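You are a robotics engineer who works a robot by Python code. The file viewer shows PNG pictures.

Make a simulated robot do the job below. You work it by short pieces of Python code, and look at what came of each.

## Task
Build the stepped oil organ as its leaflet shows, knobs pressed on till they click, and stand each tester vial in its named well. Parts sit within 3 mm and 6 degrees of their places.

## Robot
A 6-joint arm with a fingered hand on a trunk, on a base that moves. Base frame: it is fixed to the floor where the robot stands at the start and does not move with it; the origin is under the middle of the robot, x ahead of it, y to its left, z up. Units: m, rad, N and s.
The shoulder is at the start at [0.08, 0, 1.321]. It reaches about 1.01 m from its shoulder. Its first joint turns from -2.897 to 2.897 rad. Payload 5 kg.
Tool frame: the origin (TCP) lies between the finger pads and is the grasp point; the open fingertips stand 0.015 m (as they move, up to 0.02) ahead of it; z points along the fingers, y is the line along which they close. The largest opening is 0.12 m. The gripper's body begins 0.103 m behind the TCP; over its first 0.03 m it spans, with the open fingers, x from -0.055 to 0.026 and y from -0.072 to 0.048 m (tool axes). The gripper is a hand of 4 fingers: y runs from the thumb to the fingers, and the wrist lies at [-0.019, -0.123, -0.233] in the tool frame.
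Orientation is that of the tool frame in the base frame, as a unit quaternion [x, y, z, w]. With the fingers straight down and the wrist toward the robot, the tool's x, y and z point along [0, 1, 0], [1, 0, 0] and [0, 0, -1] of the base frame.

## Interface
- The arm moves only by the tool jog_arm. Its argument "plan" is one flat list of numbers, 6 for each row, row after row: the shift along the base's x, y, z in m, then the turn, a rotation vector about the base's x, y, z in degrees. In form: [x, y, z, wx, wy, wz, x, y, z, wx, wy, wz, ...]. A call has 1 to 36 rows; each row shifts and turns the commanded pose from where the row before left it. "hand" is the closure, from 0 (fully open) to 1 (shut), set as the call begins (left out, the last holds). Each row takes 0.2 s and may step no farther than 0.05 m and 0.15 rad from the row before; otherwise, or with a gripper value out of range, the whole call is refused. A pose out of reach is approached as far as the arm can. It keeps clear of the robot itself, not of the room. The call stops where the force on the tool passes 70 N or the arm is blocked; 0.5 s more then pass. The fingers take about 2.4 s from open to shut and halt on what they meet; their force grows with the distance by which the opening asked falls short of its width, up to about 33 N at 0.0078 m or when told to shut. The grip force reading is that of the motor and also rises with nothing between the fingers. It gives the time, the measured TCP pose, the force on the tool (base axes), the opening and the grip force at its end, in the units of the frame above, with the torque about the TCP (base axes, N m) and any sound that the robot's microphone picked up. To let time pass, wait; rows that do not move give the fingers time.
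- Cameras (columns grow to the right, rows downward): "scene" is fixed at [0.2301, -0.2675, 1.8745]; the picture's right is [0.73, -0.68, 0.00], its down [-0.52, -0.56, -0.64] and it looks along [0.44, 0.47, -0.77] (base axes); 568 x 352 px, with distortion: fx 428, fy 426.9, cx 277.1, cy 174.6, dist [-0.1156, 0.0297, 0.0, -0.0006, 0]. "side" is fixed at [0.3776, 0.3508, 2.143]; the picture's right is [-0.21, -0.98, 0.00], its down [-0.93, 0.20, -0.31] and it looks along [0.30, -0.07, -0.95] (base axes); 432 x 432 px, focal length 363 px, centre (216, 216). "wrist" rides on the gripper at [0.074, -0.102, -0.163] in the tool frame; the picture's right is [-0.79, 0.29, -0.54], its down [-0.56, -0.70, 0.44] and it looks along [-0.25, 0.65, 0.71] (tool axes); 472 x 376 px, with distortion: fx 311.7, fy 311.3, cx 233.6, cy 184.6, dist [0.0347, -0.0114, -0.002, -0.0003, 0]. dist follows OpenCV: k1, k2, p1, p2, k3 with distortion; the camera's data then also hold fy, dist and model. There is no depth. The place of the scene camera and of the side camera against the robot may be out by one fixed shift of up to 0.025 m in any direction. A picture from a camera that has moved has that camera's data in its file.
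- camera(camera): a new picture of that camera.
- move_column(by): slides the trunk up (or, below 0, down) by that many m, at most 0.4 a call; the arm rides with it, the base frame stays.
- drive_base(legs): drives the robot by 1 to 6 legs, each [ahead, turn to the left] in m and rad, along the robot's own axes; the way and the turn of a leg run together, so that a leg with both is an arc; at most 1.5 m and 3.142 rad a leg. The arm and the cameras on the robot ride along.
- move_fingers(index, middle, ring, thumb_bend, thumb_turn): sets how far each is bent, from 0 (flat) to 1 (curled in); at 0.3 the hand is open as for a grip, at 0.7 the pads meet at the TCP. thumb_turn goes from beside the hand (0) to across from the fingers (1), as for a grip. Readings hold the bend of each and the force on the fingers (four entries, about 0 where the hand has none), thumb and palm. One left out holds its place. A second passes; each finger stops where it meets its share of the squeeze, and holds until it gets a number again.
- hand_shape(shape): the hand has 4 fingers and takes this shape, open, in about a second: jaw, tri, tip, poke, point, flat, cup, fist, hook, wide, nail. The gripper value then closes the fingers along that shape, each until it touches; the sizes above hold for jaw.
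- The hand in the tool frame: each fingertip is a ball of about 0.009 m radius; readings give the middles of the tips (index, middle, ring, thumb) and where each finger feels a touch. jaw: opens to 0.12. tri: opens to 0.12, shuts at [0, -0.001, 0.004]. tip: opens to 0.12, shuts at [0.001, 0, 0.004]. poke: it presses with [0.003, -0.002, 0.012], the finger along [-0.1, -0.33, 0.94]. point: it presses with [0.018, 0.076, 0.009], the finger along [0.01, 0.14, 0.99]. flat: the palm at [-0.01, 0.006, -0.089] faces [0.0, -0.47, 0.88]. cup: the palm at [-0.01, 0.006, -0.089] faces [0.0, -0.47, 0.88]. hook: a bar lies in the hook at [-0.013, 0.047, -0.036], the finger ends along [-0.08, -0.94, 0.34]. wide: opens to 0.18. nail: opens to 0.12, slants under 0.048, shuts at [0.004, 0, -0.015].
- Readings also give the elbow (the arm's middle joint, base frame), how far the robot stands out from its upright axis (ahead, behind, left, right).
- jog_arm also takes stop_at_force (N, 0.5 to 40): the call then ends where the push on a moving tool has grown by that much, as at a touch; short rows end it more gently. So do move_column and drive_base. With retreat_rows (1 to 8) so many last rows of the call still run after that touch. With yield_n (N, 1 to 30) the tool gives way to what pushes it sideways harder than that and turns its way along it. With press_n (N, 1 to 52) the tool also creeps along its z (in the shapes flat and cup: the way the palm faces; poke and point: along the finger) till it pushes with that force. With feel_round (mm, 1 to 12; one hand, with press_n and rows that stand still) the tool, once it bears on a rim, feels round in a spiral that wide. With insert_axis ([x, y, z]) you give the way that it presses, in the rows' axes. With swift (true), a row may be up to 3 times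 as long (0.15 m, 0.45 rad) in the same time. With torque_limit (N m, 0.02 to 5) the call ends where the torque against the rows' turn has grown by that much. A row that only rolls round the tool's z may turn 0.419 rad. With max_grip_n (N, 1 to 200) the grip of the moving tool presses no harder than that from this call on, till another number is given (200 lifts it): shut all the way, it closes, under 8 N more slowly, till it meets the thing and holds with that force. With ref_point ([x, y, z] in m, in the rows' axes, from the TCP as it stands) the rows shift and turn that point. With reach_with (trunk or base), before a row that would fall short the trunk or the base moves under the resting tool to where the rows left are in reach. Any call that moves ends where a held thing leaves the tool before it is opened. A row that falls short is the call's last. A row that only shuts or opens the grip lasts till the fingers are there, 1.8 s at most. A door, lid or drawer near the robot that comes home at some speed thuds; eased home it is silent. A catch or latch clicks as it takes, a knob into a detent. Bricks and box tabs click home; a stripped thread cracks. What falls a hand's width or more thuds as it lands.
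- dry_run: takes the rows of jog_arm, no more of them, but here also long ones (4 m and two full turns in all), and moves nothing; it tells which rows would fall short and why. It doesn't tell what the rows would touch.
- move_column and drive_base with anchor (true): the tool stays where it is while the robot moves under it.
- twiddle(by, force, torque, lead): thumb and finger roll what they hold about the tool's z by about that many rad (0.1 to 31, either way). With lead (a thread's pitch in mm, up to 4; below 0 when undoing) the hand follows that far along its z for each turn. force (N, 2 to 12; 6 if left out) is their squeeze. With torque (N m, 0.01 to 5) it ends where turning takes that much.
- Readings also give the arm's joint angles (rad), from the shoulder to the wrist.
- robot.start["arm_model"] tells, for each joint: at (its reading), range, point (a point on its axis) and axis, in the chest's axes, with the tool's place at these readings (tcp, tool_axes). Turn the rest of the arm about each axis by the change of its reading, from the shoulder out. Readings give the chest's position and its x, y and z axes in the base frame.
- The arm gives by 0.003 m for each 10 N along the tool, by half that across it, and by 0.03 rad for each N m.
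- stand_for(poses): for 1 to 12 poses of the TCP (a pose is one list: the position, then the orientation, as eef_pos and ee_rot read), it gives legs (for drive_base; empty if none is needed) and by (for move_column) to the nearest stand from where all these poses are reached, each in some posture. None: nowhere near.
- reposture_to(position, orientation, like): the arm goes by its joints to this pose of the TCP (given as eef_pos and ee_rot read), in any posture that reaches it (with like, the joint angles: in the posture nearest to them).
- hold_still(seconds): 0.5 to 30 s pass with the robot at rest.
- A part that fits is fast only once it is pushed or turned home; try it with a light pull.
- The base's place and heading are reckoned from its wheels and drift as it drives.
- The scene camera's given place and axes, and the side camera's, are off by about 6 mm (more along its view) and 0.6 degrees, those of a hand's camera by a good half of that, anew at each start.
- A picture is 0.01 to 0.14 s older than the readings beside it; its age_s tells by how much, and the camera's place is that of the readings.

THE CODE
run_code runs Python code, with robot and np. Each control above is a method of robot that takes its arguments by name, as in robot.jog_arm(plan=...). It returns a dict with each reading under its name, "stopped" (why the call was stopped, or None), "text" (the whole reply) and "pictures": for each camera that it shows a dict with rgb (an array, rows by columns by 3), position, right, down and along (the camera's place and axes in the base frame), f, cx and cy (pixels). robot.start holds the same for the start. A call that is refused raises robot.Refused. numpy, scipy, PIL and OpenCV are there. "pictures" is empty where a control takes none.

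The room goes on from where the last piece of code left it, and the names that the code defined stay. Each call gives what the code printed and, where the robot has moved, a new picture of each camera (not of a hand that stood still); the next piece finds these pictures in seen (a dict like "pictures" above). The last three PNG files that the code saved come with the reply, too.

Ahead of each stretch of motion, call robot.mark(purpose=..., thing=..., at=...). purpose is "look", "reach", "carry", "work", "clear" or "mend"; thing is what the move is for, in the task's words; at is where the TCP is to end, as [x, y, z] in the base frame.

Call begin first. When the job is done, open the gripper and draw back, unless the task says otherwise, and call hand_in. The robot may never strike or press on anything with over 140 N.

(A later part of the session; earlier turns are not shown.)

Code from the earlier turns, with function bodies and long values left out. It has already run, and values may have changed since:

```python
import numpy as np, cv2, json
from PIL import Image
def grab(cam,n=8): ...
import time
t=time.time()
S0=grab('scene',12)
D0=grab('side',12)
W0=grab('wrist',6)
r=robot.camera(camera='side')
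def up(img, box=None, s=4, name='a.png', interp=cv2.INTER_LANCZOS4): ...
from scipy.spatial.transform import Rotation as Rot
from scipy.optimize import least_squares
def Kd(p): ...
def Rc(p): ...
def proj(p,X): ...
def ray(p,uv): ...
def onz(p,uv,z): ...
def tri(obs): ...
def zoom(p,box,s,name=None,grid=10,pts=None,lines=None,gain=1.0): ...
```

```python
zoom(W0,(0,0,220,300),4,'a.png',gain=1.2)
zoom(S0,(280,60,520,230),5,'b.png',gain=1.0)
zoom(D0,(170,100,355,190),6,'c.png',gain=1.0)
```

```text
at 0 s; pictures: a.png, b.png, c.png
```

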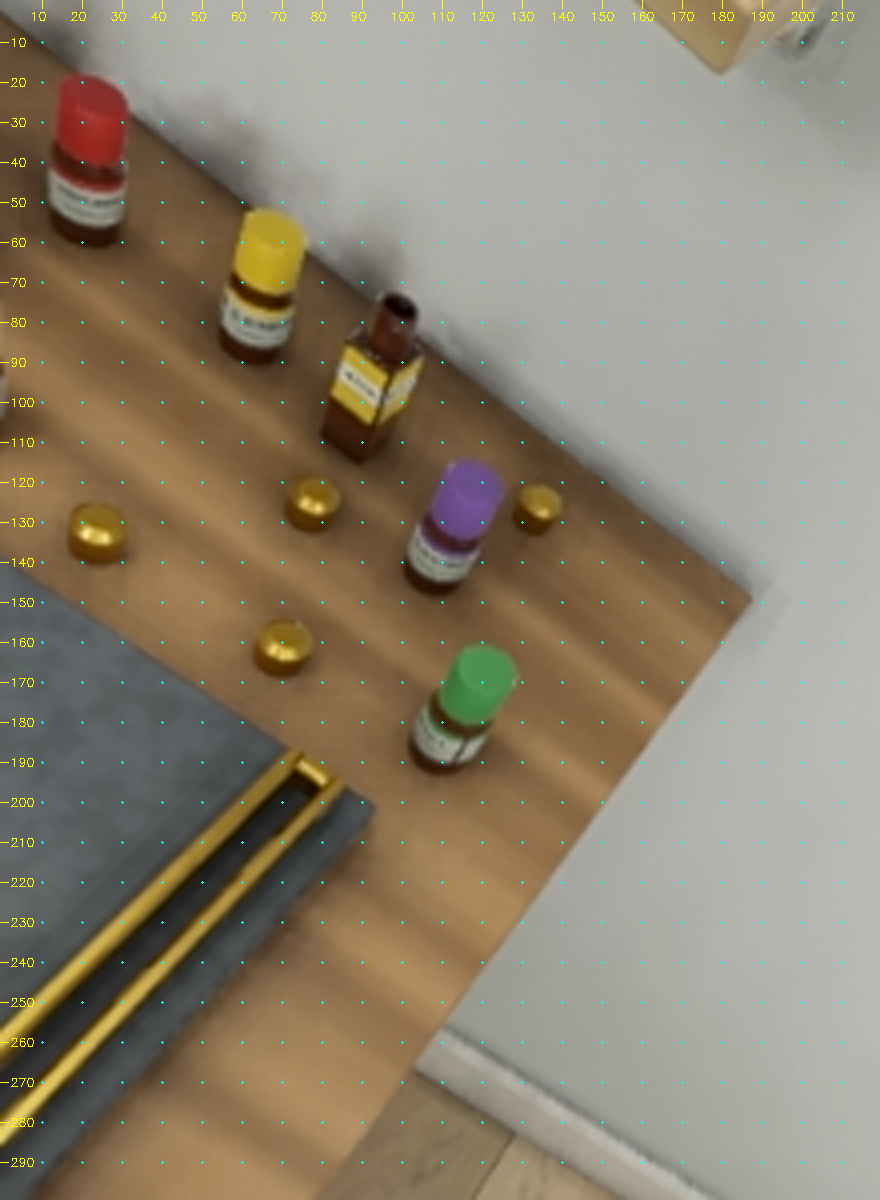

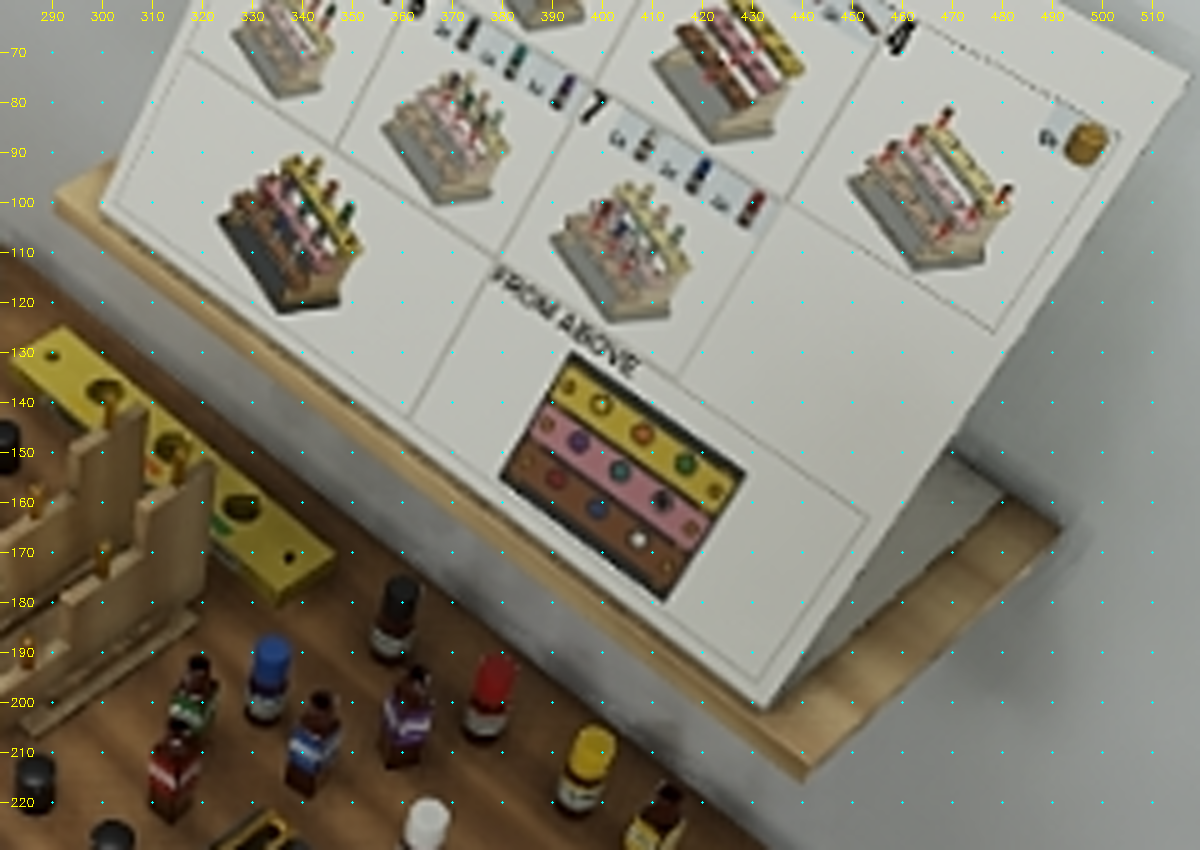

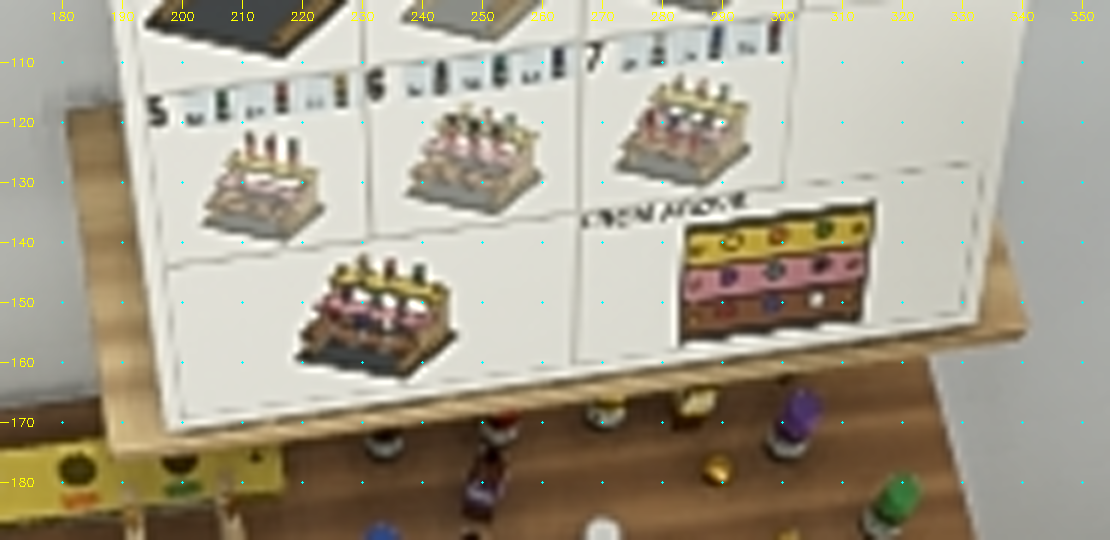

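```python
def cc(x0,y0,s): return lambda X,Y: np.array([x0+(X+0.5)/s-0.5,y0+(Y+0.5)/s-0.5])
A=cc(270,165,7);B=cc(225,155,9);C=cc(120,55,7);D=cc(20,170,9);E=cc(135,160,9);F=cc(205,115,8);G=cc(0,0,4);H=cc(280,60,5);I_=cc(170,100,6)
OBS={
'pinkL':dict(S=F(161,601),D=E(391,903)),'pinkR':dict(S=F(554,1003),D=E(955,822)),
'pinkw1':dict(S=F(226,689),D=E(512,901)),'pinkw2':dict(S=F(337,802),D=E(675,876)),'pinkw3':dict(S=F(453,920),D=E(840,854)),
'pinkBR':dict(S=F(641,995),D=E(989,756)),'pinkFR':dict(S=F(533,1074),D=E(1007,875)),'pinkBL':dict(S=F(188,540),D=E(341,848)),'pinkFL':dict(S=F(86,607),D=E(357,973)),
'yelL':dict(S=F(683,130),D=E(166,206)),'yelR':dict(S=F(1062,452),D=E(699,145)),'yelw1':dict(S=F(768,187),D=E(277,181)),
'brL':dict(S=C(686,155),D=D(250,273)),'brR':dict(S=C(910,381),D=D(795,246)),
'brw1':dict(S=C(741,193),D=D(368,255)),'brw2':dict(S=C(803,258),D=D(524,247)),'brw3':dict(S=C(869,324),D=D(679,240)),
'k5':dict(S=C(1033,514),D=D(1057,243)),'k6':dict(S=C(650,644),D=D(970,692)),
'k1':dict(S=A(744,586),D=B(527,356),W=G(98,532)),'k2':dict(S=A(920,554),D=B(581,210),W=G(313,502)),
'k3':dict(D=B(686,324),W=G(284,647)),'k4':dict(S=A(1145,554),W=G(538,508)),
'tBL':dict(S=C(699,52),D=D(48,160)),'tFL':dict(S=C(50,373),D=D(33,1140)),
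'white':dict(S=A(671,403),D=B(409,303)),'green':dict(S=A(1060,733),D=B(860,238),W=G(485,670)),
'purple':dict(S=A(1066,543),D=B(712,108),W=G(474,483)),'blue':dict(S=A(452,172),D=B(78,308)),
'orange':dict(S=C(826,716),D=E(241,682)),'teal':dict(S=C(1091,366),D=D(982,82)),
'red':dict(S=A(768,198),W=G(94,96)),'yellow':dict(S=A(904,300),W=G(275,232)),
'bBR':dict(S=A(951,857),W=G(375,806)),'bFR':dict(S=A(592,1207),D=B(962,815)),'bFL':dict(S=A(78,676),D=B(304,908)),
'sLB':dict(S=A(455,412),D=B(281,461)),'sLF':dict(S=A(126,681),D=B(357,878)),
'sRB':dict(S=A(907,813),D=B(822,386),W=G(318,767)),'sRF':dict(S=A(574,1134),D=B(921,797)),
'pL1':dict(S=F(541,486),D=E(560,566)),'pL2':dict(S=F(657,343),D=E(534,398)),'pL3':dict(S=F(776,196),D=E(512,230)),
'pR1':dict(S=F(645,583),D=E(704,547)),'pR2':dict(S=F(766,432),D=E(685,383)),'pR3':dict(S=F(887,283),D=E(660,212)),
'lsFL':dict(S=H(53,196),D=I_(113,452)),'lsFR':dict(S=H(808,765),D=I_(1027,325)),
'lfBL':dict(S=H(98,206),D=I_(165,432)),'lfBR':dict(S=H(765,710),D=I_(977,321)),
'sqY':dict(S=A(1009,374),W=G(398,306)),
'sqB':dict(S=A(520,246),D=B(212,318)),'sqG':dict(S=A(348,196),D=B(72,415)),'sqP':dict(S=A(654,210),D=B(243,185)),'sqR':dict(S=A(320,282),D=B(146,500)),
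}
CAM={'S':S0,'D':D0,'W':W0}
for k,o in OBS.items():
    X,e=tri([(CAM[c],uv) for c,uv in o.items()]); print(k,np.round(X,4),e)
```

```text
pinkL [0.6597 0.4309 0.8426] [array([-0.9,  0.4]), array([ 0.1, -0.8])]
pinkR [0.6475 0.1995 0.8387] [array([-1.7,  0.9]), array([ 0.2, -1.5])]
pinkw1 [0.6514 0.3829 0.8405] [array([-1.1,  0.5]), array([ 0.1, -1. ])]
pinkw2 [0.6485 0.3162 0.8391] [array([-1.3,  0.7]), array([ 0.1, -1.2])]
pinkw3 [0.6439 0.2485 0.8405] [array([-1.7,  0.8]), array([ 0.2, -1.5])]
pinkBR [0.6708 0.1799 0.8415] [array([-1.7,  0.9]), array([ 0.2, -1.5])]
pinkFR [0.6223 0.1838 0.8385] [array([-1.9,  1. ]), array([ 0.2, -1.6])]
pinkBL [0.6859 0.4466 0.8435] [array([-0.9,  0.4]), array([ 0.1, -0.8])]
pinkFL [0.636  0.449  0.8419] [array([-1.3,  0.6]), array([ 0.1, -1.2])]
yelL [0.9749 0.4701 0.8555] [array([-1. ,  0.5]), array([ 0.2, -1. ])]
yelR [0.957  0.2403 0.854 ] [array([-1.5,  0.8]), array([ 0.3, -1.3])]
yelw1 [0.9769 0.4216 0.8551] [array([-1.1,  0.6]), array([ 0.2, -1.1])]
brL [0.9806 0.8713 0.8621] [array([ 0.1, -0.1]), array([-0. ,  0.1])]
brR [0.9489 0.6474 0.8572] [array([-0.4,  0.2]), array([ 0.1, -0.4])]
brw1 [0.9785 0.8213 0.8642] [array([-0.2,  0.1]), array([ 0. , -0.2])]
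brw2 [0.97   0.7581 0.8609] [array([-0.2,  0.1]), array([ 0. , -0.2])]
brw3 [0.9611 0.6944 0.8591] [array([-0.4,  0.2]), array([ 0.1, -0.4])]
k5 [0.9336 0.5401 0.8469] [array([-0.9,  0.5]), array([ 0.2, -0.9])]
k6 [0.7473 0.6049 0.8393] [array([-0.4,  0.2]), array([ 0.1, -0.4])]
k1 [ 0.8328 -0.0151  0.8258] [array([-3.1,  3.8]), array([ 0.2, -0.8]), array([ 4.1, -6.6])]
k2 [ 0.8949 -0.0558  0.8262] [array([-3.3,  4.1]), array([-0. , -0.9]), array([ 4.1, -6. ])]
k3 [ 0.8292 -0.0861  0.8174] [array([-0.2,  0.8]), array([ 2.2, -1.2])]
k4 [ 1.1464 -0.0894  0.5928] [array([0.6, 0.7]), array([-0.9, -0.9])]
tBL [1.0552 0.9567 0.851 ] [array([ 0.2, -0.1]), array([-0. ,  0.3])]
tFL [0.6434 0.9933 0.8308] [array([ 0.7, -0.3]), array([-0.1,  0.8])]
white [0.845  0.0438 0.8949] [array([-2.1,  1.1]), array([ 0.4, -1.7])]
green [ 0.8349 -0.1493  0.8828] [array([-3.6,  4.1]), array([ 0. , -0.7]), array([ 4.9, -6.5])]
purple [ 0.9063 -0.1045  0.8797] [array([-2.9,  4.4]), array([-0.5, -0.5]), array([ 5. , -6.4])]
blue [0.869  0.1791 0.8965] [array([-1.3,  0.7]), array([ 0.2, -1.2])]
orange [0.7481 0.4699 0.8944] [array([-0.9,  0.4]), array([ 0.1, -0.8])]
teal [0.9847 0.5517 0.9058] [array([-0.7,  0.4]), array([ 0.1, -0.7])]
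red [1.0105 0.112  0.8149] [array([-3. ,  0.9]), array([ 6.4, -1. ])]
yellow [1.043  0.0476 0.7746] [array([-2.6,  0.2]), array([4.7, 0.1])]
bBR [ 0.6583 -0.1697  1.0933] [array([-4.2,  0.1]), array([15.5, -2.2])]
bFR [ 0.6011 -0.1355  0.8351] [array([-2.9,  1.4]), array([ 0.3, -2.1])]
bFL [0.618  0.1396 0.8333] [array([-1.7,  0.8]), array([ 0.2, -1.4])]
sLB [0.7958 0.1084 0.8698] [array([-1.6,  0.8]), array([ 0.3, -1.3])]
sLF [0.6225 0.1185 0.8517] [array([-1.8,  0.9]), array([ 0.2, -1.5])]
sRB [ 0.7821 -0.1249  0.859 ] [array([-3.7,  3.6]), array([ 0.5, -0.9]), array([ 4.4, -6.8])]
sRF [ 0.6097 -0.1158  0.8512] [array([-3.1,  1.5]), array([ 0.4, -2.3])]
pL1 [0.7682 0.3364 0.9036] [array([-1.6,  0.8]), array([ 0.2, -1.5])]
pL2 [0.825  0.3336 0.9421] [array([-1.4,  0.7]), array([ 0.2, -1.3])]
pL3 [0.8791 0.329  0.9846] [array([-1.6,  0.9]), array([ 0.3, -1.5])]
pR1 [0.7651 0.2784 0.9015] [array([-1.9,  0.9]), array([ 0.3, -1.7])]
pR2 [0.8193 0.274  0.9457] [array([-2.,  1.]), array([ 0.3, -1.8])]
pR3 [0.8756 0.2713 0.9848] [array([-2. ,  1.1]), array([ 0.4, -1.8])]
lsFL [0.8364 0.3354 1.1581] [array([-1. ,  0.6]), array([ 0.2, -1. ])]
lsFR [ 0.8131 -0.1327  1.1552] [array([-2.9,  1.5]), array([ 0.7, -2.1])]
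lfBL [0.8395 0.3079 1.1658] [array([-1.5,  0.8]), array([ 0.3, -1.4])]
lfBR [ 0.8176 -0.1055  1.1623] [array([-2.9,  1.5]), array([ 0.8, -2.2])]
sqY [ 1.0504 -0.0097  0.7715] [array([-1.8, -0.3]), array([3.1, 0.8])]
sqB [0.8487 0.1283 0.9124] [array([-1.9,  1. ]), array([ 0.3, -1.6])]
sqG [0.8193 0.1936 0.9102] [array([-1.5,  0.8]), array([ 0.3, -1.3])]
sqP [0.9021 0.1023 0.9135] [array([-1.6,  0.9]), array([ 0.3, -1.4])]
sqR [0.7791 0.1723 0.9093] [array([-1.9,  1. ]), array([ 0.3, -1.6])]
at 0 s; pictures: none, as the robot has not moved
```

```python
def adj(p,d):
    q=dict(p); R=Rc(p)@Rot.from_rotvec(d[3:6]).as_matrix().T
    q['right'],q['down'],q['along']=R; q['position']=p['position']+d[:3]; return q
names=list(OBS)
X0=np.array([tri([(CAM[c],uv) for c,uv in OBS[k].items() if not(c=='W' and len(OBS[k])==3)])[0] for k in names])
for i,k in enumerate(names):
    if set(OBS[k])=={'S','W'}: X0[i]=onz(S0,OBS[k]['S'],0.84)
groups=[['pinkL','pinkR','pinkw1','pinkw2','pinkw3','pinkBR','pinkFR','pinkBL','pinkFL','yelL','yelR','yelw1','brL','brR','brw1','brw2','brw3'],
['k1','k2','k3','k4','k5','k6'],['tBL','tFL'],['white','green','purple','blue','orange','teal','red','yellow'],['bBR','bFR','bFL'],['sLB','sLF','sRB','sRF'],['pL1','pR1'],['pL2','pR2'],['pL3','pR3'],['lsFL','lsFR'],['sqY','sqB','sqG','sqP','sqR']]
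def res(v):
    sh=v[:3]; dS=v[3:9].copy(); dD=v[9:15].copy(); dW=v[15:21]; X=v[21:].reshape(-1,3)
    r=[sh/0.013,dS[:3]/0.005,dS[3:]/0.008,dD[:3]/0.005,dD[3:]/0.008,dW[:3]/0.003,dW[3:]/0.005]
    dS[:3]+=sh;dD[:3]+=sh
    cams={'S':adj(S0,dS),'D':adj(D0,dD),'W':adj(W0,dW)}
    for c in cams:
        idx=[i for i,k in enumerate(names) if c in OBS[k]]
        r.append(((proj(cams[c],X[idx])-np.array([OBS[names[i]][c] for i in idx]))/(0.35 if c!='W' else 0.6)).ravel())
    for g in groups:
        z=X[[names.index(k) for k in g],2]; r.append((z-z.mean())/0.0005)
    return np.concatenate(r)
sol=least_squares(res,np.r_[np.zeros(21),X0.ravel()],loss='soft_l1',x_scale=0.01)
v=sol.x; print(np.round(v[:21],4), sol.cost)
dS=v[3:9].copy();dS[:3]+=v[:3];dD=v[9:15].copy();dD[:3]+=v[:3]
S1=adj(S0,dS);D1=adj(D0,dD);W1=adj(W0,v[15:21])
M={k:x for k,x in zip(names,v[21:].reshape(-1,3))}
cams={'S':S1,'D':D1,'W':W1}
for k in names: print(k,np.round(M[k],4),[np.round(proj(cams[c],M[k])[0]-uv,1).tolist() for c,uv in OBS[k].items()])
```

```text
[-0.0076  0.0064 -0.001  -0.0008  0.0027 -0.0036 -0.0055  0.0124 -0.0068
 -0.0002 -0.0016  0.0033 -0.0004  0.001   0.0115  0.0004 -0.0003  0.0001
 -0.0016 -0.0007 -0.0001] 25.066572351921984
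pinkL [0.6534 0.4418 0.8117] [[0.1, 0.0], [-0.1, 0.1]]
pinkR [0.6407 0.2054 0.8117] [[-0.0, -0.1], [0.1, 0.0]]
pinkw1 [0.6446 0.3922 0.8117] [[-0.0, -0.0], [0.0, 0.0]]
pinkw2 [0.6414 0.3239 0.8117] [[-0.0, -0.1], [0.1, 0.0]]
pinkw3 [0.6375 0.2555 0.8117] [[-0.0, 0.1], [-0.1, -0.1]]
pinkBR [0.6653 0.1859 0.8117] [[0.1, 0.1], [-0.1, 0.1]]
pinkFR [0.6152 0.1893 0.8117] [[-0.1, 0.1], [-0.0, -0.1]]
pinkBL [0.6803 0.4581 0.8117] [[0.1, -0.0], [-0.0, 0.1]]
pinkFL [0.6293 0.4599 0.8117] [[-0.2, 0.2], [-0.0, -0.4]]
yelL [0.9815 0.4866 0.8117] [[-0.1, -0.1], [0.1, -0.0]]
yelR [0.9634 0.2501 0.8117] [[0.0, 0.0], [-0.0, 0.0]]
yelw1 [0.9836 0.4366 0.8117] [[-0.1, -0.1], [0.1, -0.0]]
brL [0.9895 0.9036 0.8117] [[0.1, -0.2], [0.1, 0.1]]
brR [0.955  0.6698 0.8117] [[0.1, -0.1], [0.0, 0.1]]
brw1 [0.9887 0.8531 0.8117] [[-0.0, 0.2], [-0.1, -0.1]]
brw2 [0.9783 0.7859 0.8117] [[0.1, -0.0], [-0.0, 0.1]]
brw3 [0.9684 0.7191 0.8117] [[-0.0, -0.0], [0.0, -0.0]]
k5 [0.9388 0.5585 0.803 ] [[-0.2, 0.1], [0.0, -0.2]]
k6 [0.7439 0.6215 0.803 ] [[0.1, -0.1], [0.0, 0.1]]
k1 [ 0.8341 -0.0115  0.803 ] [[-0.2, -0.1], [0.1, -0.2], [0.0, 0.2]]
k2 [ 0.898  -0.0532  0.803 ] [[-0.2, -0.1], [0.1, -0.4], [0.0, 0.2]]
k3 [ 0.8344 -0.0834  0.803 ] [[-0.1, -0.1], [-0.0, 0.1]]
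k4 [ 0.9656 -0.1198  0.803 ] [[-0.1, 0.0], [0.2, -0.1]]
tBL [1.0705 0.997  0.7928] [[0.1, -0.0], [-0.0, 0.1]]
tFL [0.6367 1.0197 0.7928] [[0.2, -0.1], [0.0, 0.2]]
white [0.8466 0.0478 0.86  ] [[0.1, -0.0], [-0.0, 0.1]]
green [ 0.8375 -0.1487  0.86  ] [[0.0, 0.0], [0.1, 0.0], [-0.1, -0.2]]
purple [ 0.9079 -0.1026  0.86  ] [[0.2, 0.0], [-0.0, 0.3], [0.0, -0.2]]
blue [0.8708 0.1867 0.86  ] [[0.3, -0.1], [-0.1, 0.5]]
orange [0.7454 0.4833 0.8601] [[0.0, 0.1], [-0.1, -0.0]]
teal [0.9935 0.5721 0.8601] [[0.0, 0.1], [-0.1, -0.0]]
red [0.9567 0.0848 0.86  ] [[0.0, -0.0], [-0.1, 0.1]]
yellow [0.9553 0.012  0.86  ] [[0.1, 0.2], [-0.0, -0.3]]
bBR [ 0.7955 -0.1445  0.8079] [[0.1, 0.1], [-0.2, -0.2]]
bFR [ 0.5946 -0.1354  0.8079] [[0.1, -0.0], [-0.1, 0.2]]
bFL [0.6101 0.1443 0.8079] [[0.2, -0.1], [0.0, 0.4]]
sLB [0.798  0.1154 0.8293] [[0.4, 0.1], [-0.9, 0.3]]
sLF [0.6144 0.1225 0.8291] [[0.0, -0.3], [0.3, 0.2]]
sRB [ 0.7862 -0.1238  0.8293] [[-0.0, 0.1], [-0.3, -0.1], [0.1, 0.1]]
sRF [ 0.6023 -0.1156  0.8291] [[-0.1, -0.1], [0.5, -0.1]]
pL1 [0.7666 0.3466 0.8705] [[-0.2, 0.2], [-0.0, -0.5]]
pL2 [0.8243 0.3437 0.9104] [[-0.2, -0.1], [0.2, -0.1]]
pL3 [0.8818 0.3401 0.9505] [[-0.2, 0.1], [0.1, -0.4]]
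pR1 [0.7629 0.2869 0.8704] [[-0.3, 0.1], [0.1, -0.5]]
pR2 [0.8212 0.2835 0.9105] [[-0.2, 0.4], [-0.1, -0.8]]
pR3 [0.8792 0.2811 0.9505] [[-0.3, 0.2], [0.0, -0.7]]
lsFL [0.8377 0.3464 1.13  ] [[0.2, -0.1], [-0.1, 0.3]]
lsFR [ 0.8147 -0.1317  1.13  ] [[0.1, -0.1], [-0.0, 0.2]]
lfBL [0.841  0.3181 1.1384] [[-0.1, 0.1], [0.0, -0.2]]
lfBR [ 0.8195 -0.1039  1.1371] [[0.0, -0.0], [-0.0, 0.0]]
sqY [ 0.9443 -0.0431  0.8775] [[-0.1, -0.1], [0.2, 0.2]]
sqB [0.8503 0.1344 0.8775] [[0.0, 0.0], [-0.0, -0.0]]
sqG [0.8188 0.2009 0.8775] [[0.1, -0.1], [0.0, 0.2]]
sqP [0.9053 0.108  0.8775] [[0.2, -0.2], [0.0, 0.4]]
sqR [0.7777 0.1788 0.8775] [[-0.1, 0.1], [-0.0, -0.1]]
at 0 s; pictures: none, as the robot has not moved
```

```python
AM=robot.start['arm_model']
q0=np.array(AM['at']); AP=np.array(AM['point']); AX=np.array(AM['axis']); RNG=np.array(AM['range'])
TCP0=np.array(AM['tcp']); TA0=np.array(AM['tool_axes']).T
u,s_,vt=np.linalg.svd(TA0);TA0=u@vt
def fk(q,chest=(0,0,1.3216),yaw=0.):
    R=Rot.from_rotvec([0,0,yaw]).as_matrix();t=np.array(chest,float);pts=[];axs=[]
    for i in range(7):
        pts.append(R@AP[i]+t); axs.append(R@AX[i])
        if i==2: continue
        Ri=Rot.from_rotvec(AX[i]/np.linalg.norm(AX[i])*(q[i]-q0[i])).as_matrix()
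        t=t+R@(AP[i]-Ri@AP[i]); R=R@Ri
    return R@TCP0+t,R@TA0,np.array(pts),np.array(axs)
def ik(p,R,qi,chest=(0,0,1.3216),yaw=0.,it=60):
    q=np.array(qi,float).copy(); idx=[0,1,3,4,5,6]
    for k in range(it):
        pp,RR,pts,axs=fk(q,chest,yaw)
        e=np.r_[p-pp,Rot.from_matrix(R@RR.T).as_rotvec()*0.3]
        if np.linalg.norm(e)<1e-5: break
        J=np.array([np.r_[np.cross(axs[i],pp-pts[i]),axs[i]*0.3] for i in idx]).T
        dq=J.T@np.linalg.solve(J@J.T+1e-4*np.eye(6),e)
        m=np.abs(dq).max()
        if m>0.3: dq*=0.3/m
        q[idx]+=dq; q=np.clip(q,RNG[:,0],RNG[:,1])
    return q,np.linalg.norm(e)
p,R,pts,axs=fk(q0); print(p,R,pts)
zoom(D1,(230,140,432,432),4,'a.png',pts=proj(D1,np.r_[pts,[p]]),gain=1.3)
zoom(S1,(330,230,568,352),5,'b.png',pts=proj(S1,np.r_[pts,[p],[W0['position']]]),gain=1.3)
tips=np.array(robot.start['fingertips'])@R.T+p
zoom(W1,(0,0,472,376),2.5,'c.png',grid=0,pts=proj(W1,np.r_[tips,[p]]),gain=1.2)
```

```text
[ 0.6693 -0.2501  1.1014] [[ 1.49999987e-08  9.99999995e-01  9.99999950e-05]
 [ 9.99999955e-01  1.49999987e-08 -2.99999985e-04]
 [-2.99999985e-04  9.99999950e-05 -9.99999950e-01]] [[ 7.9900e-02  1.0000e-04  1.4267e+00]
 [ 7.9900e-02  1.0000e-04  1.3217e+00]
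 [ 1.5660e-01 -4.4200e-02  1.2376e+00]
 [ 3.5870e-01 -1.6100e-01  1.0697e+00]
 [ 4.3790e-01 -2.0680e-01  1.1401e+00]
 [ 5.4640e-01 -2.6940e-01  1.3343e+00]
 [ 5.8850e-01 -2.6950e-01  1.2784e+00]]
at 0 s; pictures: a.png, b.png, c.png
```

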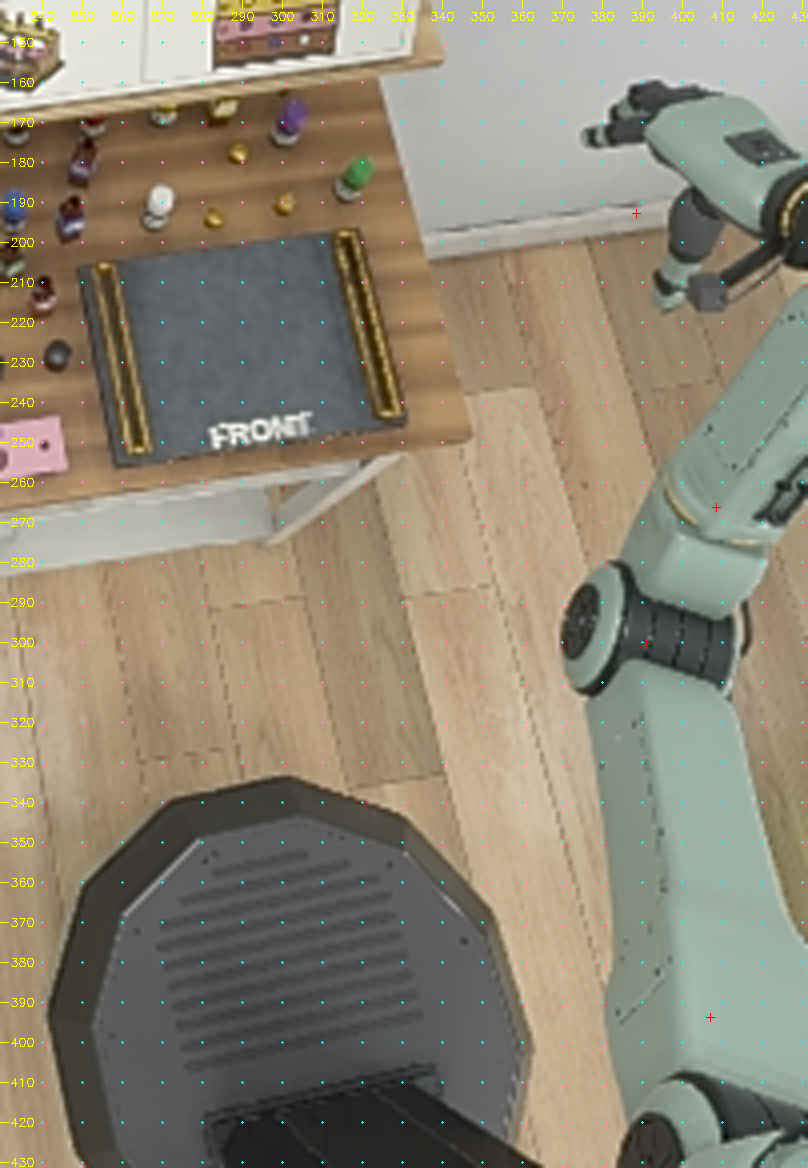

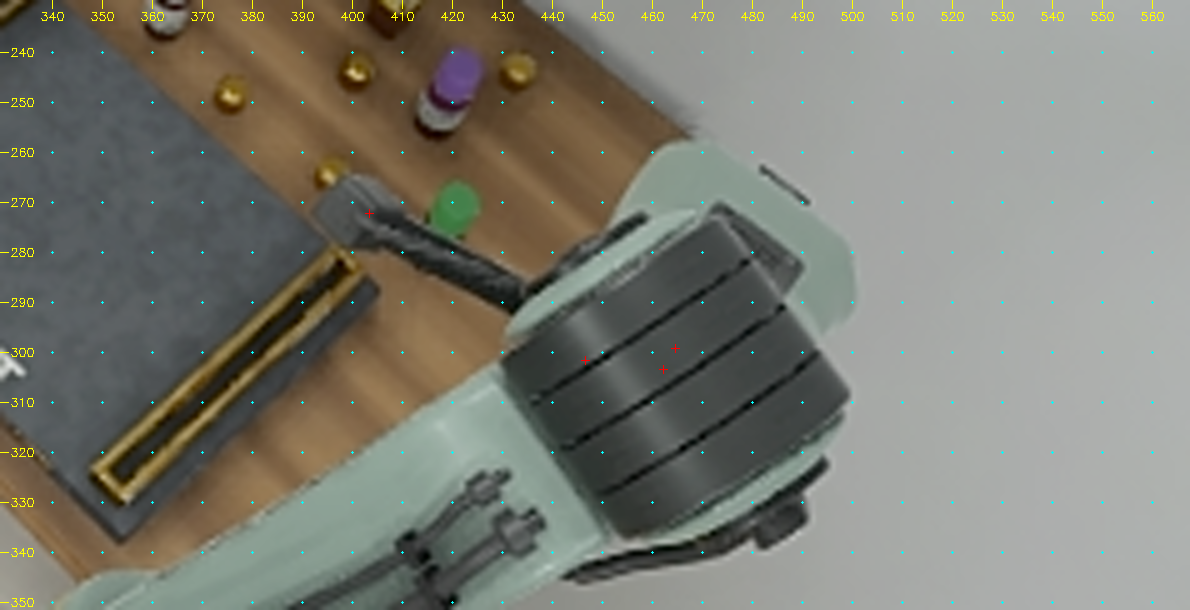

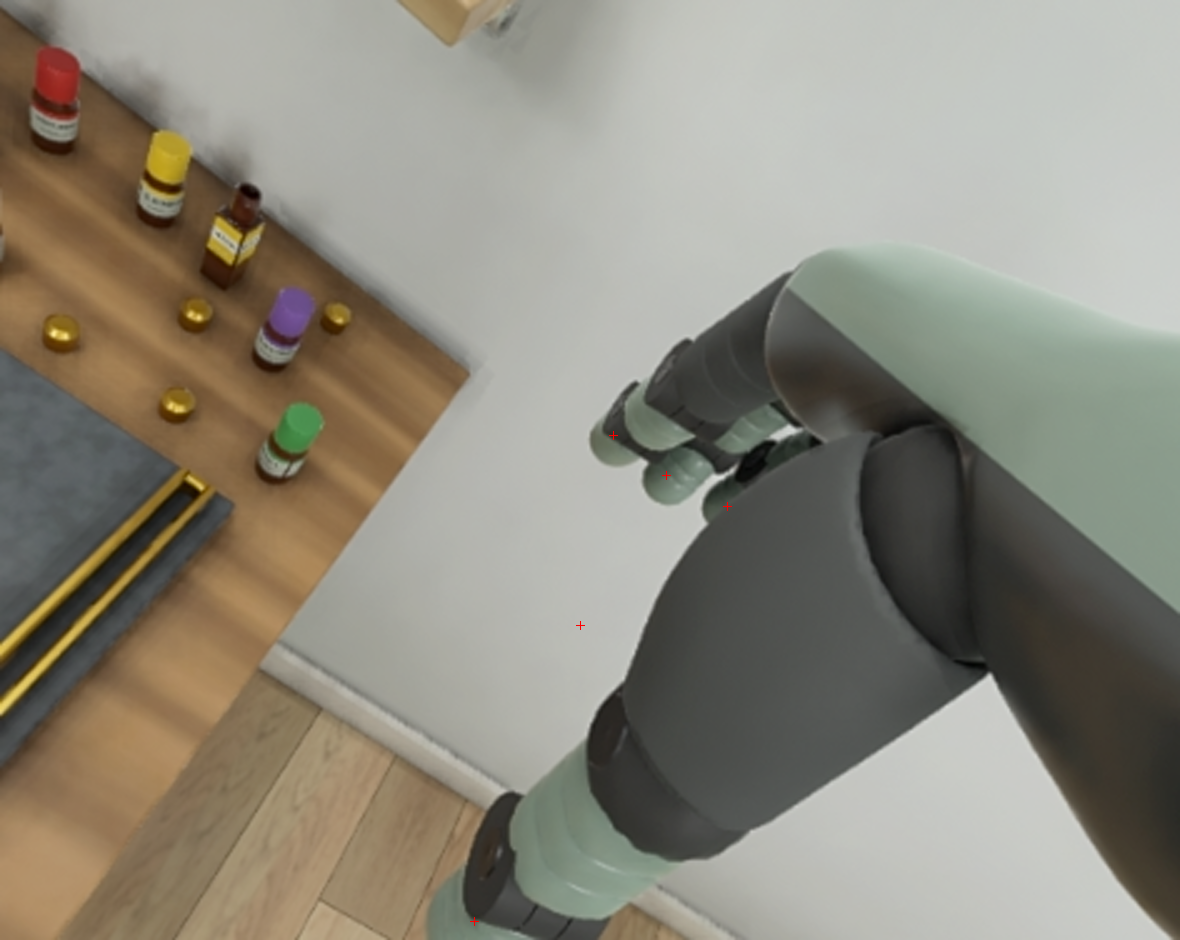

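```python
def Rt(psi,th=0.,ph=0.):
    psi,th,ph=np.radians([psi,th,ph])
    y=np.array([np.cos(psi),np.sin(psi),0]); x0=np.array([-np.sin(psi),np.cos(psi),0]); Z=np.array([0,0,1.])
    z=-Z*np.cos(th)+x0*np.sin(th); x=x0*np.cos(th)+Z*np.sin(th)
    R=np.c_[x,y,z]
    return R@Rot.from_rotvec([-ph,0,0]).as_matrix()   # ph>0: fingers point on along +y, wrist lower
WR=TA0.T@(AP[5]-TCP0); HA=TA0.T@AX[6]; print(WR,HA)
L1=np.linalg.norm(AP[3]-AP[1]);L2=np.linalg.norm(AP[5]-AP[3]); print(L1,L2)
ZT=0.793
def box_dist(P,lo,hi):
    d=np.maximum(np.maximum(lo-P,P-hi),0); return np.linalg.norm(d,axis=-1)
RT=Rot.from_euler('z',-2.9,degrees=True).as_matrix()
def toT(P): return np.array(P)@RT
print(toT(M['lsFL']),toT(M['lsFR']),toT(M['tBL']),toT(M['tFL']))
def quick(p,R,sh):
    w=p+R@WR; d=w-sh; n=np.linalg.norm(d)
    if n>L1+L2-0.012 or n<0.3: return None
    a=np.arccos((L1*L1+n*n-L2*L2)/(2*L1*n)); u=d/n
    dn=np.array([0,0,-1.]);dn=dn-u*(dn@u);dn/=np.linalg.norm(dn)
    el=sh+L1*(np.cos(a)*u+np.sin(a)*dn)
    f=(w-el)/L2
    # forearm roll axis is tipped a little from the elbow-wrist line
    side=np.cross(u,dn); f=Rot.from_rotvec(-side*np.radians(6.5)).apply(f)
    bend=np.arccos(f@(R@HA))
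    return n,bend,el,w
print(quick(np.array([0.6693,-0.2501,1.1014]),Rt(0),np.array([0.08,0,1.3217])))
tasks={
'sideP':[((0.86,0.34,0.89),Rt(-93,35)),((0.86,0.28,0.98),Rt(-93,35))],
'sideR':[((0.73,-0.12,0.90),Rt(-93,35))],'sideL':[((0.74,0.12,0.90),Rt(-93,35))],
'brown':[((0.972,0.787,0.813),Rt(-8)),((0.972,0.787,0.9),Rt(-8))],
'brownP':[((0.645,0,0.88),Rt(-3)),((0.645,0,0.93),Rt(-3))],
'pink':[((0.647,0.32,0.813),Rt(177)),((0.647,0.32,0.87),Rt(177))],
'yel':[((0.972,0.37,0.813),Rt(-4))],'yelP':[((0.76,0,0.96),Rt(-3,0,10))],
'k4':[((0.966,-0.12,0.81),Rt(-90,30))],'k4b':[((0.966,-0.12,0.81),Rt(-45,0))],'k5':[((0.939,0.56,0.81),Rt(0))],
'vY':[((0.955,0.012,0.855),Rt(-90,35))],'vT':[((0.99,0.57,0.855),Rt(-60,35))],
'vP':[((0.76,-0.07,1.02),Rt(-90,35))],'vP2':[((0.645,0.07,0.93),Rt(-90,35))],
}
def okz(ps,sx,sy):
    out=[]
    for z in np.arange(1.1,1.57,0.02):
        good=True
        for p,R in ps:
            r=quick(np.array(p),R,np.array([sx,sy,z]))
            if r is None or r[1]>1.93 or r[1]<0.25: good=False;break
            e=toT(r[2])
            if box_dist(e,np.array([0.584,-0.3,0]),np.array([1.1,1.1,ZT+0.14]))<0.07: good=False;break
        if good: out.append(z)
    return out
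for sx,sy in [(0.08,0),(0.22,0.3),(0.28,0.25),(0.28,0.32),(0.28,0.38),(0.28,0.45),(0.22,0.4),(0.32,0.38)]:
    print(sx,sy,{k:(lambda o:(round(o[0],2),round(o[-1],2)) if o else None)(okz(ps,sx,sy)) for k,ps in tasks.items()})
```

```text
[-0.01936987 -0.12287671 -0.23290649] [-6.04109700e-05  6.01820137e-01  7.98660240e-01]
0.40888464143325315 0.3420453332527722
[0.81912734 0.3883374  1.1300452 ] [ 0.82030773 -0.09027089  1.13001176] [1.01872862 1.04987432 0.79281408] [0.58432274 1.05058321 0.79280395]
(np.float64(0.5388168711784642), np.float64(1.970171253677464), array([ 0.35878681, -0.16106538,  1.06966328]), array([ 0.54642329, -0.26946987,  1.33430649]))
0.08 0 {'sideP': None, 'sideR': (np.float64(1.1), np.float64(1.56)), 'sideL': (np.float64(1.18), np.float64(1.54)), 'brown': None, 'brownP': (np.float64(1.24), np.float64(1.56)), 'pink': None, 'yel': None, 'yelP': (np.float64(1.1), np.float64(1.56)), 'k4': None, 'k4b': None, 'k5': None, 'vY': None, 'vT': None, 'vP': (np.float64(1.2), np.float64(1.56)), 'vP2': (np.float64(1.26), np.float64(1.56))}
0.22 0.3 {'sideP': (np.float64(1.22), np.float64(1.56)), 'sideR': (np.float64(1.1), np.float64(1.56)), 'sideL': (np.float64(1.16), np.float64(1.56)), 'brown': None, 'brownP': (np.float64(1.3), np.float64(1.56)), 'pink': None, 'yel': (np.float64(1.2), np.float64(1.42)), 'yelP': (np.float64(1.16), np.float64(1.56)), 'k4': (np.float64(1.2), np.float64(1.28)), 'k4b': (np.float64(1.12), np.float64(1.12)), 'k5': (np.float64(1.12), np.float64(1.4)), 'vY': (np.float64(1.12), np.float64(1.44)), 'vT': (np.float64(1.1), np.float64(1.38)), 'vP': (np.float64(1.18), np.float64(1.56)), 'vP2': (np.float64(1.22), np.float64(1.56))}
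0.28 0.25 {'sideP': (np.float64(1.3), np.float64(1.56)), 'sideR': (np.float64(1.12), np.float64(1.56)), 'sideL': (np.float64(1.2), np.float64(1.56)), 'brown': None, 'brownP': (np.float64(1.32), np.float64(1.56)), 'pink': None, 'yel': (np.float64(1.26), np.float64(1.5)), 'yelP': (np.float64(1.24), np.float64(1.56)), 'k4': (np.float64(1.28), np.float64(1.42)), 'k4b': (np.float64(1.26), np.float64(1.38)), 'k5': (np.float64(1.22), np.float64(1.46)), 'vY': (np.float64(1.18), np.float64(1.54)), 'vT': (np.float64(1.18), np.float64(1.42)), 'vP': (np.float64(1.24), np.float64(1.56)), 'vP2': (np.float64(1.32), np.float64(1.56))}
0.28 0.32 {'sideP': (np.float64(1.26), np.float64(1.56)), 'sideR': (np.float64(1.1), np.float64(1.56)), 'sideL': (np.float64(1.18), np.float64(1.56)), 'brown': (np.float64(1.12), np.float64(1.12)), 'brownP': (np.float64(1.32), np.float64(1.56)), 'pink': None, 'yel': (np.float64(1.24), np.float64(1.5)), 'yelP': (np.float64(1.2), np.float64(1.56)), 'k4': (np.float64(1.26), np.float64(1.36)), 'k4b': (np.float64(1.22), np.float64(1.3)), 'k5': (np.float64(1.2), np.float64(1.5)), 'vY': (np.float64(1.18), np.float64(1.52)), 'vT': (np.float64(1.16), np.float64(1.46)), 'vP': (np.float64(1.22), np.float64(1.56)), 'vP2': (np.float64(1.28), np.float64(1.56))}
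0.28 0.38 {'sideP': (np.float64(1.24), np.float64(1.56)), 'sideR': (np.float64(1.1), np.float64(1.56)), 'sideL': (np.float64(1.16), np.float64(1.56)), 'brown': (np.float64(1.2), np.float64(1.28)), 'brownP': (np.float64(1.3), np.float64(1.56)), 'pink': None, 'yel': (np.float64(1.24), np.float64(1.5)), 'yelP': (np.float64(1.18), np.float64(1.56)), 'k4': (np.float64(1.24), np.float64(1.3)), 'k4b': (np.float64(1.16), np.float64(1.18)), 'k5': (np.float64(1.18), np.float64(1.52)), 'vY': (np.float64(1.2), np.float64(1.48)), 'vT': (np.float64(1.14), np.float64(1.5)), 'vP': (np.float64(1.18), np.float64(1.56)), 'vP2': (np.float64(1.22), np.float64(1.56))}
0.28 0.45 {'sideP': (np.float64(1.22), np.float64(1.56)), 'sideR': (np.float64(1.1), np.float64(1.56)), 'sideL': (np.float64(1.14), np.float64(1.56)), 'brown': (np.float64(1.24), np.float64(1.38)), 'brownP': (np.float64(1.28), np.float64(1.56)), 'pink': None, 'yel': (np.float64(1.24), np.float64(1.5)), 'yelP': (np.float64(1.12), np.float64(1.56)), 'k4': (np.float64(1.18), np.float64(1.2)), 'k4b': None, 'k5': (np.float64(1.16), np.float64(1.54)), 'vY': (np.float64(1.22), np.float64(1.44)), 'vT': (np.float64(1.14), np.float64(1.52)), 'vP': (np.float64(1.1), np.float64(1.56)), 'vP2': (np.float64(1.18), np.float64(1.56))}
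0.22 0.4 {'sideP': (np.float64(1.18), np.float64(1.56)), 'sideR': (np.float64(1.1), np.float64(1.56)), 'sideL': (np.float64(1.12), np.float64(1.56)), 'brown': (np.float64(1.1), np.float64(1.1)), 'brownP': (np.float64(1.26), np.float64(1.56)), 'pink': None, 'yel': (np.float64(1.18), np.float64(1.42)), 'yelP': (np.float64(1.1), np.float64(1.56)), 'k4': None, 'k4b': None, 'k5': (np.float64(1.1), np.float64(1.44)), 'vY': (np.float64(1.12), np.float64(1.38)), 'vT': (np.float64(1.1), np.float64(1.44)), 'vP': (np.float64(1.1), np.float64(1.56)), 'vP2': (np.float64(1.18), np.float64(1.56))}
0.32 0.38 {'sideP': (np.float64(1.26), np.float64(1.56)), 'sideR': (np.float64(1.1), np.float64(1.56)), 'sideL': (np.float64(1.18), np.float64(1.56)), 'brown': (np.float64(1.24), np.float64(1.36)), 'brownP': (np.float64(1.32), np.float64(1.56)), 'pink': None, 'yel': (np.float64(1.28), np.float64(1.56)), 'yelP': (np.float64(1.22), np.float64(1.56)), 'k4': (np.float64(1.28), np.float64(1.36)), 'k4b': (np.float64(1.22), np.float64(1.3)), 'k5': (np.float64(1.22), np.float64(1.56)), 'vY': (np.float64(1.24), np.float64(1.52)), 'vT': (np.float64(1.18), np.float64(1.54)), 'vP': (np.float64(1.2), np.float64(1.56)), 'vP2': (np.float64(1.28), np.float64(1.56))}
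at 0 s; pictures: none, as the robot has not moved
```

```python
def iks(p,R,sh,yaw=0.):
    chest=np.array(sh)-Rot.from_rotvec([0,0,yaw]).apply([0.08,0,0])
    w=np.array(p)+R@WR-np.array(sh); az=np.arctan2(w[1],w[0])-yaw
    out=[]
    for q7 in (-2.5,0,2.5):
        for q5,q6 in ((0,-1.5),(2,1.2),(-2,1.2)):
            q,e=ik(np.array(p),R,[-az,0.5,0,1.0,q5,q6,q7],chest,yaw)
            if e<3e-4 and not any(np.abs(q-o).max()<0.05 for o in out): out.append(q)
    return out
np.set_printoptions(precision=4,suppress=True,linewidth=160)
for sh in [(0.29,0.38,1.555),(0.29,0.42,1.555),(0.29,0.30,1.555),(0.26,0.40,1.555)]:
    for th in (-20,-10,-5,0,10,20):
        print(sh,th,[np.round(q,2).tolist() for q in iks((0.647,0.324,0.813),Rt(177,th),sh)])
```

```text
(0.29, 0.38, 1.555) -20 [[0.25, 0.38, 0.0, 0.84, 0.16, -1.93, 2.82]]
(0.29, 0.38, 1.555) -10 [[0.17, 0.34, 0.0, 0.92, 0.07, -1.93, 2.96]]
(0.29, 0.38, 1.555) -5 []
(0.29, 0.38, 1.555) 0 []
(0.29, 0.38, 1.555) 10 []
(0.29, 0.38, 1.555) 20 [[-0.07, 0.38, 0.0, 0.79, -0.21, -1.87, -2.89]]
(0.29, 0.42, 1.555) -20 [[0.33, 0.42, 0.0, 0.77, 0.1, -1.91, 2.74]]
(0.29, 0.42, 1.555) -10 [[0.25, 0.37, 0.0, 0.88, 0.02, -1.91, 2.88]]
(0.29, 0.42, 1.555) -5 [[0.21, 0.36, 0.0, 0.9, -0.03, -1.91, 2.95]]
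(0.29, 0.42, 1.555) 0 []
(0.29, 0.42, 1.555) 10 []
(0.29, 0.42, 1.555) 20 [[0.01, 0.38, 0.0, 0.8, -0.26, -1.85, -2.97]]
(0.29, 0.3, 1.555) -20 [[0.09, 0.33, 0.0, 0.92, 0.27, -1.92, 2.99]]
(0.29, 0.3, 1.555) -10 []
(0.29, 0.3, 1.555) -5 []
(0.29, 0.3, 1.555) 0 []
(0.29, 0.3, 1.555) 10 [[-0.16, 0.37, 0.0, 0.87, -0.01, -1.9, -2.87]]
(0.29, 0.3, 1.555) 20 [[-0.23, 0.43, 0.0, 0.71, -0.1, -1.86, -2.73]]
(0.26, 0.4, 1.555) -20 [[0.28, 0.53, 0.0, 0.59, 0.14, -1.82, 2.78]]
(0.26, 0.4, 1.555) -10 [[0.2, 0.47, 0.0, 0.71, 0.05, -1.85, 2.93]]
(0.26, 0.4, 1.555) -5 [[0.16, 0.46, 0.0, 0.74, 0.0, -1.85, 3.0]]
(0.26, 0.4, 1.555) 0 []
(0.26, 0.4, 1.555) 10 []
(0.26, 0.4, 1.555) 20 [[-0.03, 0.51, 0.0, 0.57, -0.23, -1.77, -2.91]]
at 0 s; pictures: none, as the robot has not moved
```

```python
from scipy.spatial.transform import Slerp
ST={'r':robot.start}
VIEWS={}
def pose(r=None):
    r=r or ST['r']; return np.array(r['eef_pos'],float),Rot.from_quat(r['ee_rot']).as_matrix()
def angs(R):
    y=R[:,1]; psi=np.degrees(np.arctan2(y[1],y[0])); ph=-np.degrees(np.arcsin(np.clip(y[2],-1,1)))
    R0=R@Rot.from_rotvec([np.radians(-ph),0,0]).as_matrix()
    return np.round([psi,np.degrees(np.arctan2(R0[2,0],-R0[2,2])),-ph],2)
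print(angs(Rt(20,30,10)))
def show(r,full=False):
    ST['r']=r; p,R=pose(r)
    print('t',r['time_s'],'stop:',r['stopped'],'p',p,'ang',angs(R),'F',r['ft_force'],'T',r['wrist_torque'],'w',r['gripper_width'],'gf',r['gripper_force'])
    ex=[k for k in r if k not in robot.start and k!='pictures']
    for k in ex: print('   ',k,':',r[k])
    if full: print(r['text'])
    return r
def curve(wps,p0=None,R0=None,rad=0.03,v=0.04,w=0.13,ease=True):
    # waypoints (p,R[,corner radius]); returns poses for rows along a rounded path
    if p0 is None: p0,R0=pose()
    Ps=[np.array(p0,float)]+[np.array(x[0],float) for x in wps]; Rs=[R0]+[x[1] for x in wps]
    rr=[0]+[(x[2] if len(x)>2 else rad) for x in wps]
    seg=[max(np.linalg.norm(Ps[i+1]-Ps[i]),Rot.from_matrix(Rs[i+1]@Rs[i].T).magnitude()*v/w,1e-6) for i in range(len(wps))]
    cum=np.r_[0,np.cumsum(seg)]; sl=Slerp(cum,Rot.from_matrix(np.array(Rs))); Ps=np.array(Ps)
    lin=lambda s:(np.array([np.interp(s,cum,Ps[:,k]) for k in range(3)]),sl(np.clip(s,0,cum[-1])))
    def at(s):
        for i in range(1,len(cum)-1):
            b=min(rr[i],seg[i-1]*0.5,seg[i]*0.5)
            if b>0 and abs(s-cum[i])<b:
                t=(s-cum[i]+b)/(2*b); pa,Ra=lin(cum[i]-b*(1-t)); pb,Rb=lin(cum[i]+b*t)
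                return pa*(1-t)+pb*t,Slerp([0,1],Rot.concatenate([Ra,Rb]))(t)
        return lin(s)
    L=cum[-1]
    n=max(1,int(np.ceil(L/v)))
    while True:
        wt=np.ones(n)
        if ease:
            for k,f in enumerate((0.35,0.7)):
                if n>k: wt[k]=min(wt[k],f); wt[n-1-k]=min(wt[n-1-k],f)
        if L*wt.max()/wt.sum()<=v*1.001: break
        n+=1
    ss=np.cumsum(wt)/wt.sum()*L
    out=[at(min(s,L)) for s in ss]
    return [(p,R.as_matrix()) for p,R in out]
def rows(ps,p0=None,R0=None):
    if p0 is None: p0,R0=pose()
    o=[]
    for p,R in ps:
        o+=list(p-p0)+list(np.degrees(Rot.from_matrix(R@R0.T).as_rotvec())); p0,R0=p,R
    return [float(round(x,6)) for x in o]
CAMT=np.array([0.074,-0.102,-0.163])
def env_d(P):
    T=toT(P)
    d1=box_dist(T,np.array([0.815,-0.095,1.112]),np.array([1.03,0.392,1.135]))
    lx=0.822+np.maximum(T[...,2]-1.135,0)*0.5
    d2=np.linalg.norm(np.stack([np.maximum(lx-T[...,0],0)*0.89,np.maximum(np.maximum(-0.07-T[...,1],T[...,1]-0.37),0),np.maximum(1.13-T[...,2],0)],-1),axis=-1)
    return np.minimum(d1,d2),1.02-T[...,0],box_dist(T,np.array([0.584,-0.17,0]),np.array([1.1,1.1,ZT]))
def chest_now(r=None):
    r=r or ST['r']; ca=np.array(r['chest axes']); return np.array(r['chest position']),np.arctan2(ca[0][1],ca[0][0])
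def check(ps,chest=None,yaw=None,q=None,verbose=True):
    if chest is None: chest,yaw=chest_now()
    q=np.array(ST['r']['joint angles'] if q is None else q,float); log=[]
    for p,R in ps:
        qn,e=ik(p,R,q,chest,yaw); dq=np.abs(qn-q).max(); q=qn
        _,_,pts,_=fk(q,chest,yaw)
        sph=[(pts[5],0.055),(pts[6],0.042),(p+R@CAMT*1.08,0.025),(p+R@np.array([-0.015,-0.02,-0.11]),0.045),(p+R@np.array([-0.015,0.025,-0.08]),0.04),(pts[3],0.07),((pts[5]+pts[4])/2,0.055),(pts[4],0.055)]
        d=np.array([np.array(env_d(c))-r_ for c,r_ in sph])
        log.append(np.r_[e,dq,np.minimum(q-RNG[:,0],RNG[:,1]-q)[[0,1,3,4,5,6]].min(),abs(q[5]),d[:,0].min(),d[:,1].min(),d[[0,5,6,7],2].min()])
    log=np.array(log)
    if verbose: print('rows',len(ps),'ikerr %.4f maxdq %.2f limit margin %.2f min|q6| %.2f leaflet %.3f wall %.3f arm-table %.3f'%(log[:,0].max(),log[:,1].max(),log[:,2].min(),log[:,3].min(),log[:,4].min(),log[:,5].min(),log[:,6].min()),'q',np.round(q,2))
    return log,q
def go(wps,hand=None,dry=False,rad=0.03,v=0.04,w=0.13,ease=True,pad=0,force=False,**kw):
    ps=curve(wps,rad=rad,v=v,w=w,ease=ease); log,q=check(ps)
    if dry: return ps
    if not force: assert log[:,0].max()<0.002 and log[:,4].min()>0.004 and log[:,5].min()>0.004 and log[:,6].min()>0.03,'path check failed'
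    pl=rows(ps)+[0.]*6*pad
    if hand is not None: kw['hand']=float(hand)
    while pl:
        r=robot.jog_arm(plan=pl[:216],**kw); pl=pl[216:]; show(r)
        if r['stopped']: break
    return r
def snap(name,cams=('wrist',),n=3):
    p,R=pose(); o={'p':p,'R':R,'r':{k:v for k,v in ST['r'].items() if k!='pictures'}}
    for c in cams: o[c]=grab(c,n)
    VIEWS[name]=o; return o
VIEWS['v0']={'p':pose()[0],'R':pose()[1],'wrist':W0,'scene':S0,'side':D0}
mid=(np.array([0.68,0.05,1.02]),Rt(-80,25))
ps=curve([mid]); log,qm=check(ps,np.array([0,0,1.45]),0.,q=ik(*pose(),q0,(0,0,1.45))[0])
print(robot.dry_run(plan=rows(ps))['text'])
# anchored drive
q=qm
for (x,y,h) in [(0,0,0),(0,0,30),(0,0,62),(0.1,0.19,62),(0.2,0.38,62),(0.2,0.38,40),(0.2,0.38,15)]:
    log,q=check([mid],np.array([x,y,1.45]),np.radians(h),q)
print(onz(D1,(300,334),0.2),onz(D1,(242,392),0.2),onz(D1,(362,400),0.2),onz(D1,(300,334),0.1),onz(D1,(242,392),0.1),onz(D1,(362,400),0.1))
```

```text
[14.96 30.01  8.65]
rows 14 ikerr 0.0000 maxdq 0.18 limit margin 0.28 min|q6| 1.56 leaflet 0.095 wall 0.274 arm-table 0.334 q [-0.31  0.35  0.    1.76 -0.71 -1.73  1.6 ]
every row is in reach
fingertips at the last pose, as now bent (base frame): [[0.7, -0.015, 1.02], [0.681, -0.02, 1.01], [0.659, -0.024, 1.005], [0.668, 0.118, 1.019]]
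rows 1 ikerr 0.0000 maxdq 0.00 limit margin 0.28 min|q6| 1.73 leaflet 0.131 wall 0.344 arm-table 0.334 q [-0.31  0.35  0.    1.76 -0.71 -1.73  1.6 ]
rows 1 ikerr 0.0000 maxdq 0.61 limit margin 0.32 min|q6| 1.68 leaflet 0.131 wall 0.344 arm-table 0.337 q [ 0.29  0.35  0.    1.76 -0.67 -1.68  1.55]
rows 1 ikerr 0.0000 maxdq 0.63 limit margin 0.39 min|q6| 1.62 leaflet 0.131 wall 0.344 arm-table 0.347 q [ 0.92  0.41  0.    1.67 -0.64 -1.62  1.52]
rows 1 ikerr 0.0000 maxdq 0.42 limit margin 0.48 min|q6| 1.53 leaflet 0.131 wall 0.344 arm-table 0.323 q [ 1.35  0.21  0.    1.98 -0.41 -1.53  1.16]
rows 1 ikerr 0.0000 maxdq 0.51 limit margin 0.59 min|q6| 1.42 leaflet 0.131 wall 0.344 arm-table 0.299 q [ 1.86  0.22  0.    1.95 -0.08 -1.42  0.75]
rows 1 ikerr 0.0000 maxdq 0.38 limit margin 0.52 min|q6| 1.44 leaflet 0.131 wall 0.344 arm-table 0.293 q [ 1.48  0.16  0.    2.05 -0.07 -1.44  0.74]
rows 1 ikerr 0.0000 maxdq 0.47 limit margin 0.43 min|q6| 1.47 leaflet 0.131 wall 0.344 arm-table 0.291 q [ 1.01  0.08  0.    2.14 -0.09 -1.47  0.77]
[ 0.2833 -0.0652  0.2   ] [0.0799 0.2839 0.2   ] [-0.0698 -0.2778  0.2   ] [ 0.2789 -0.0868  0.1   ] [0.065  0.2802 0.1   ] [-0.0924 -0.3103  0.1   ]
at 0 s; pictures: scene, wrist, side
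```

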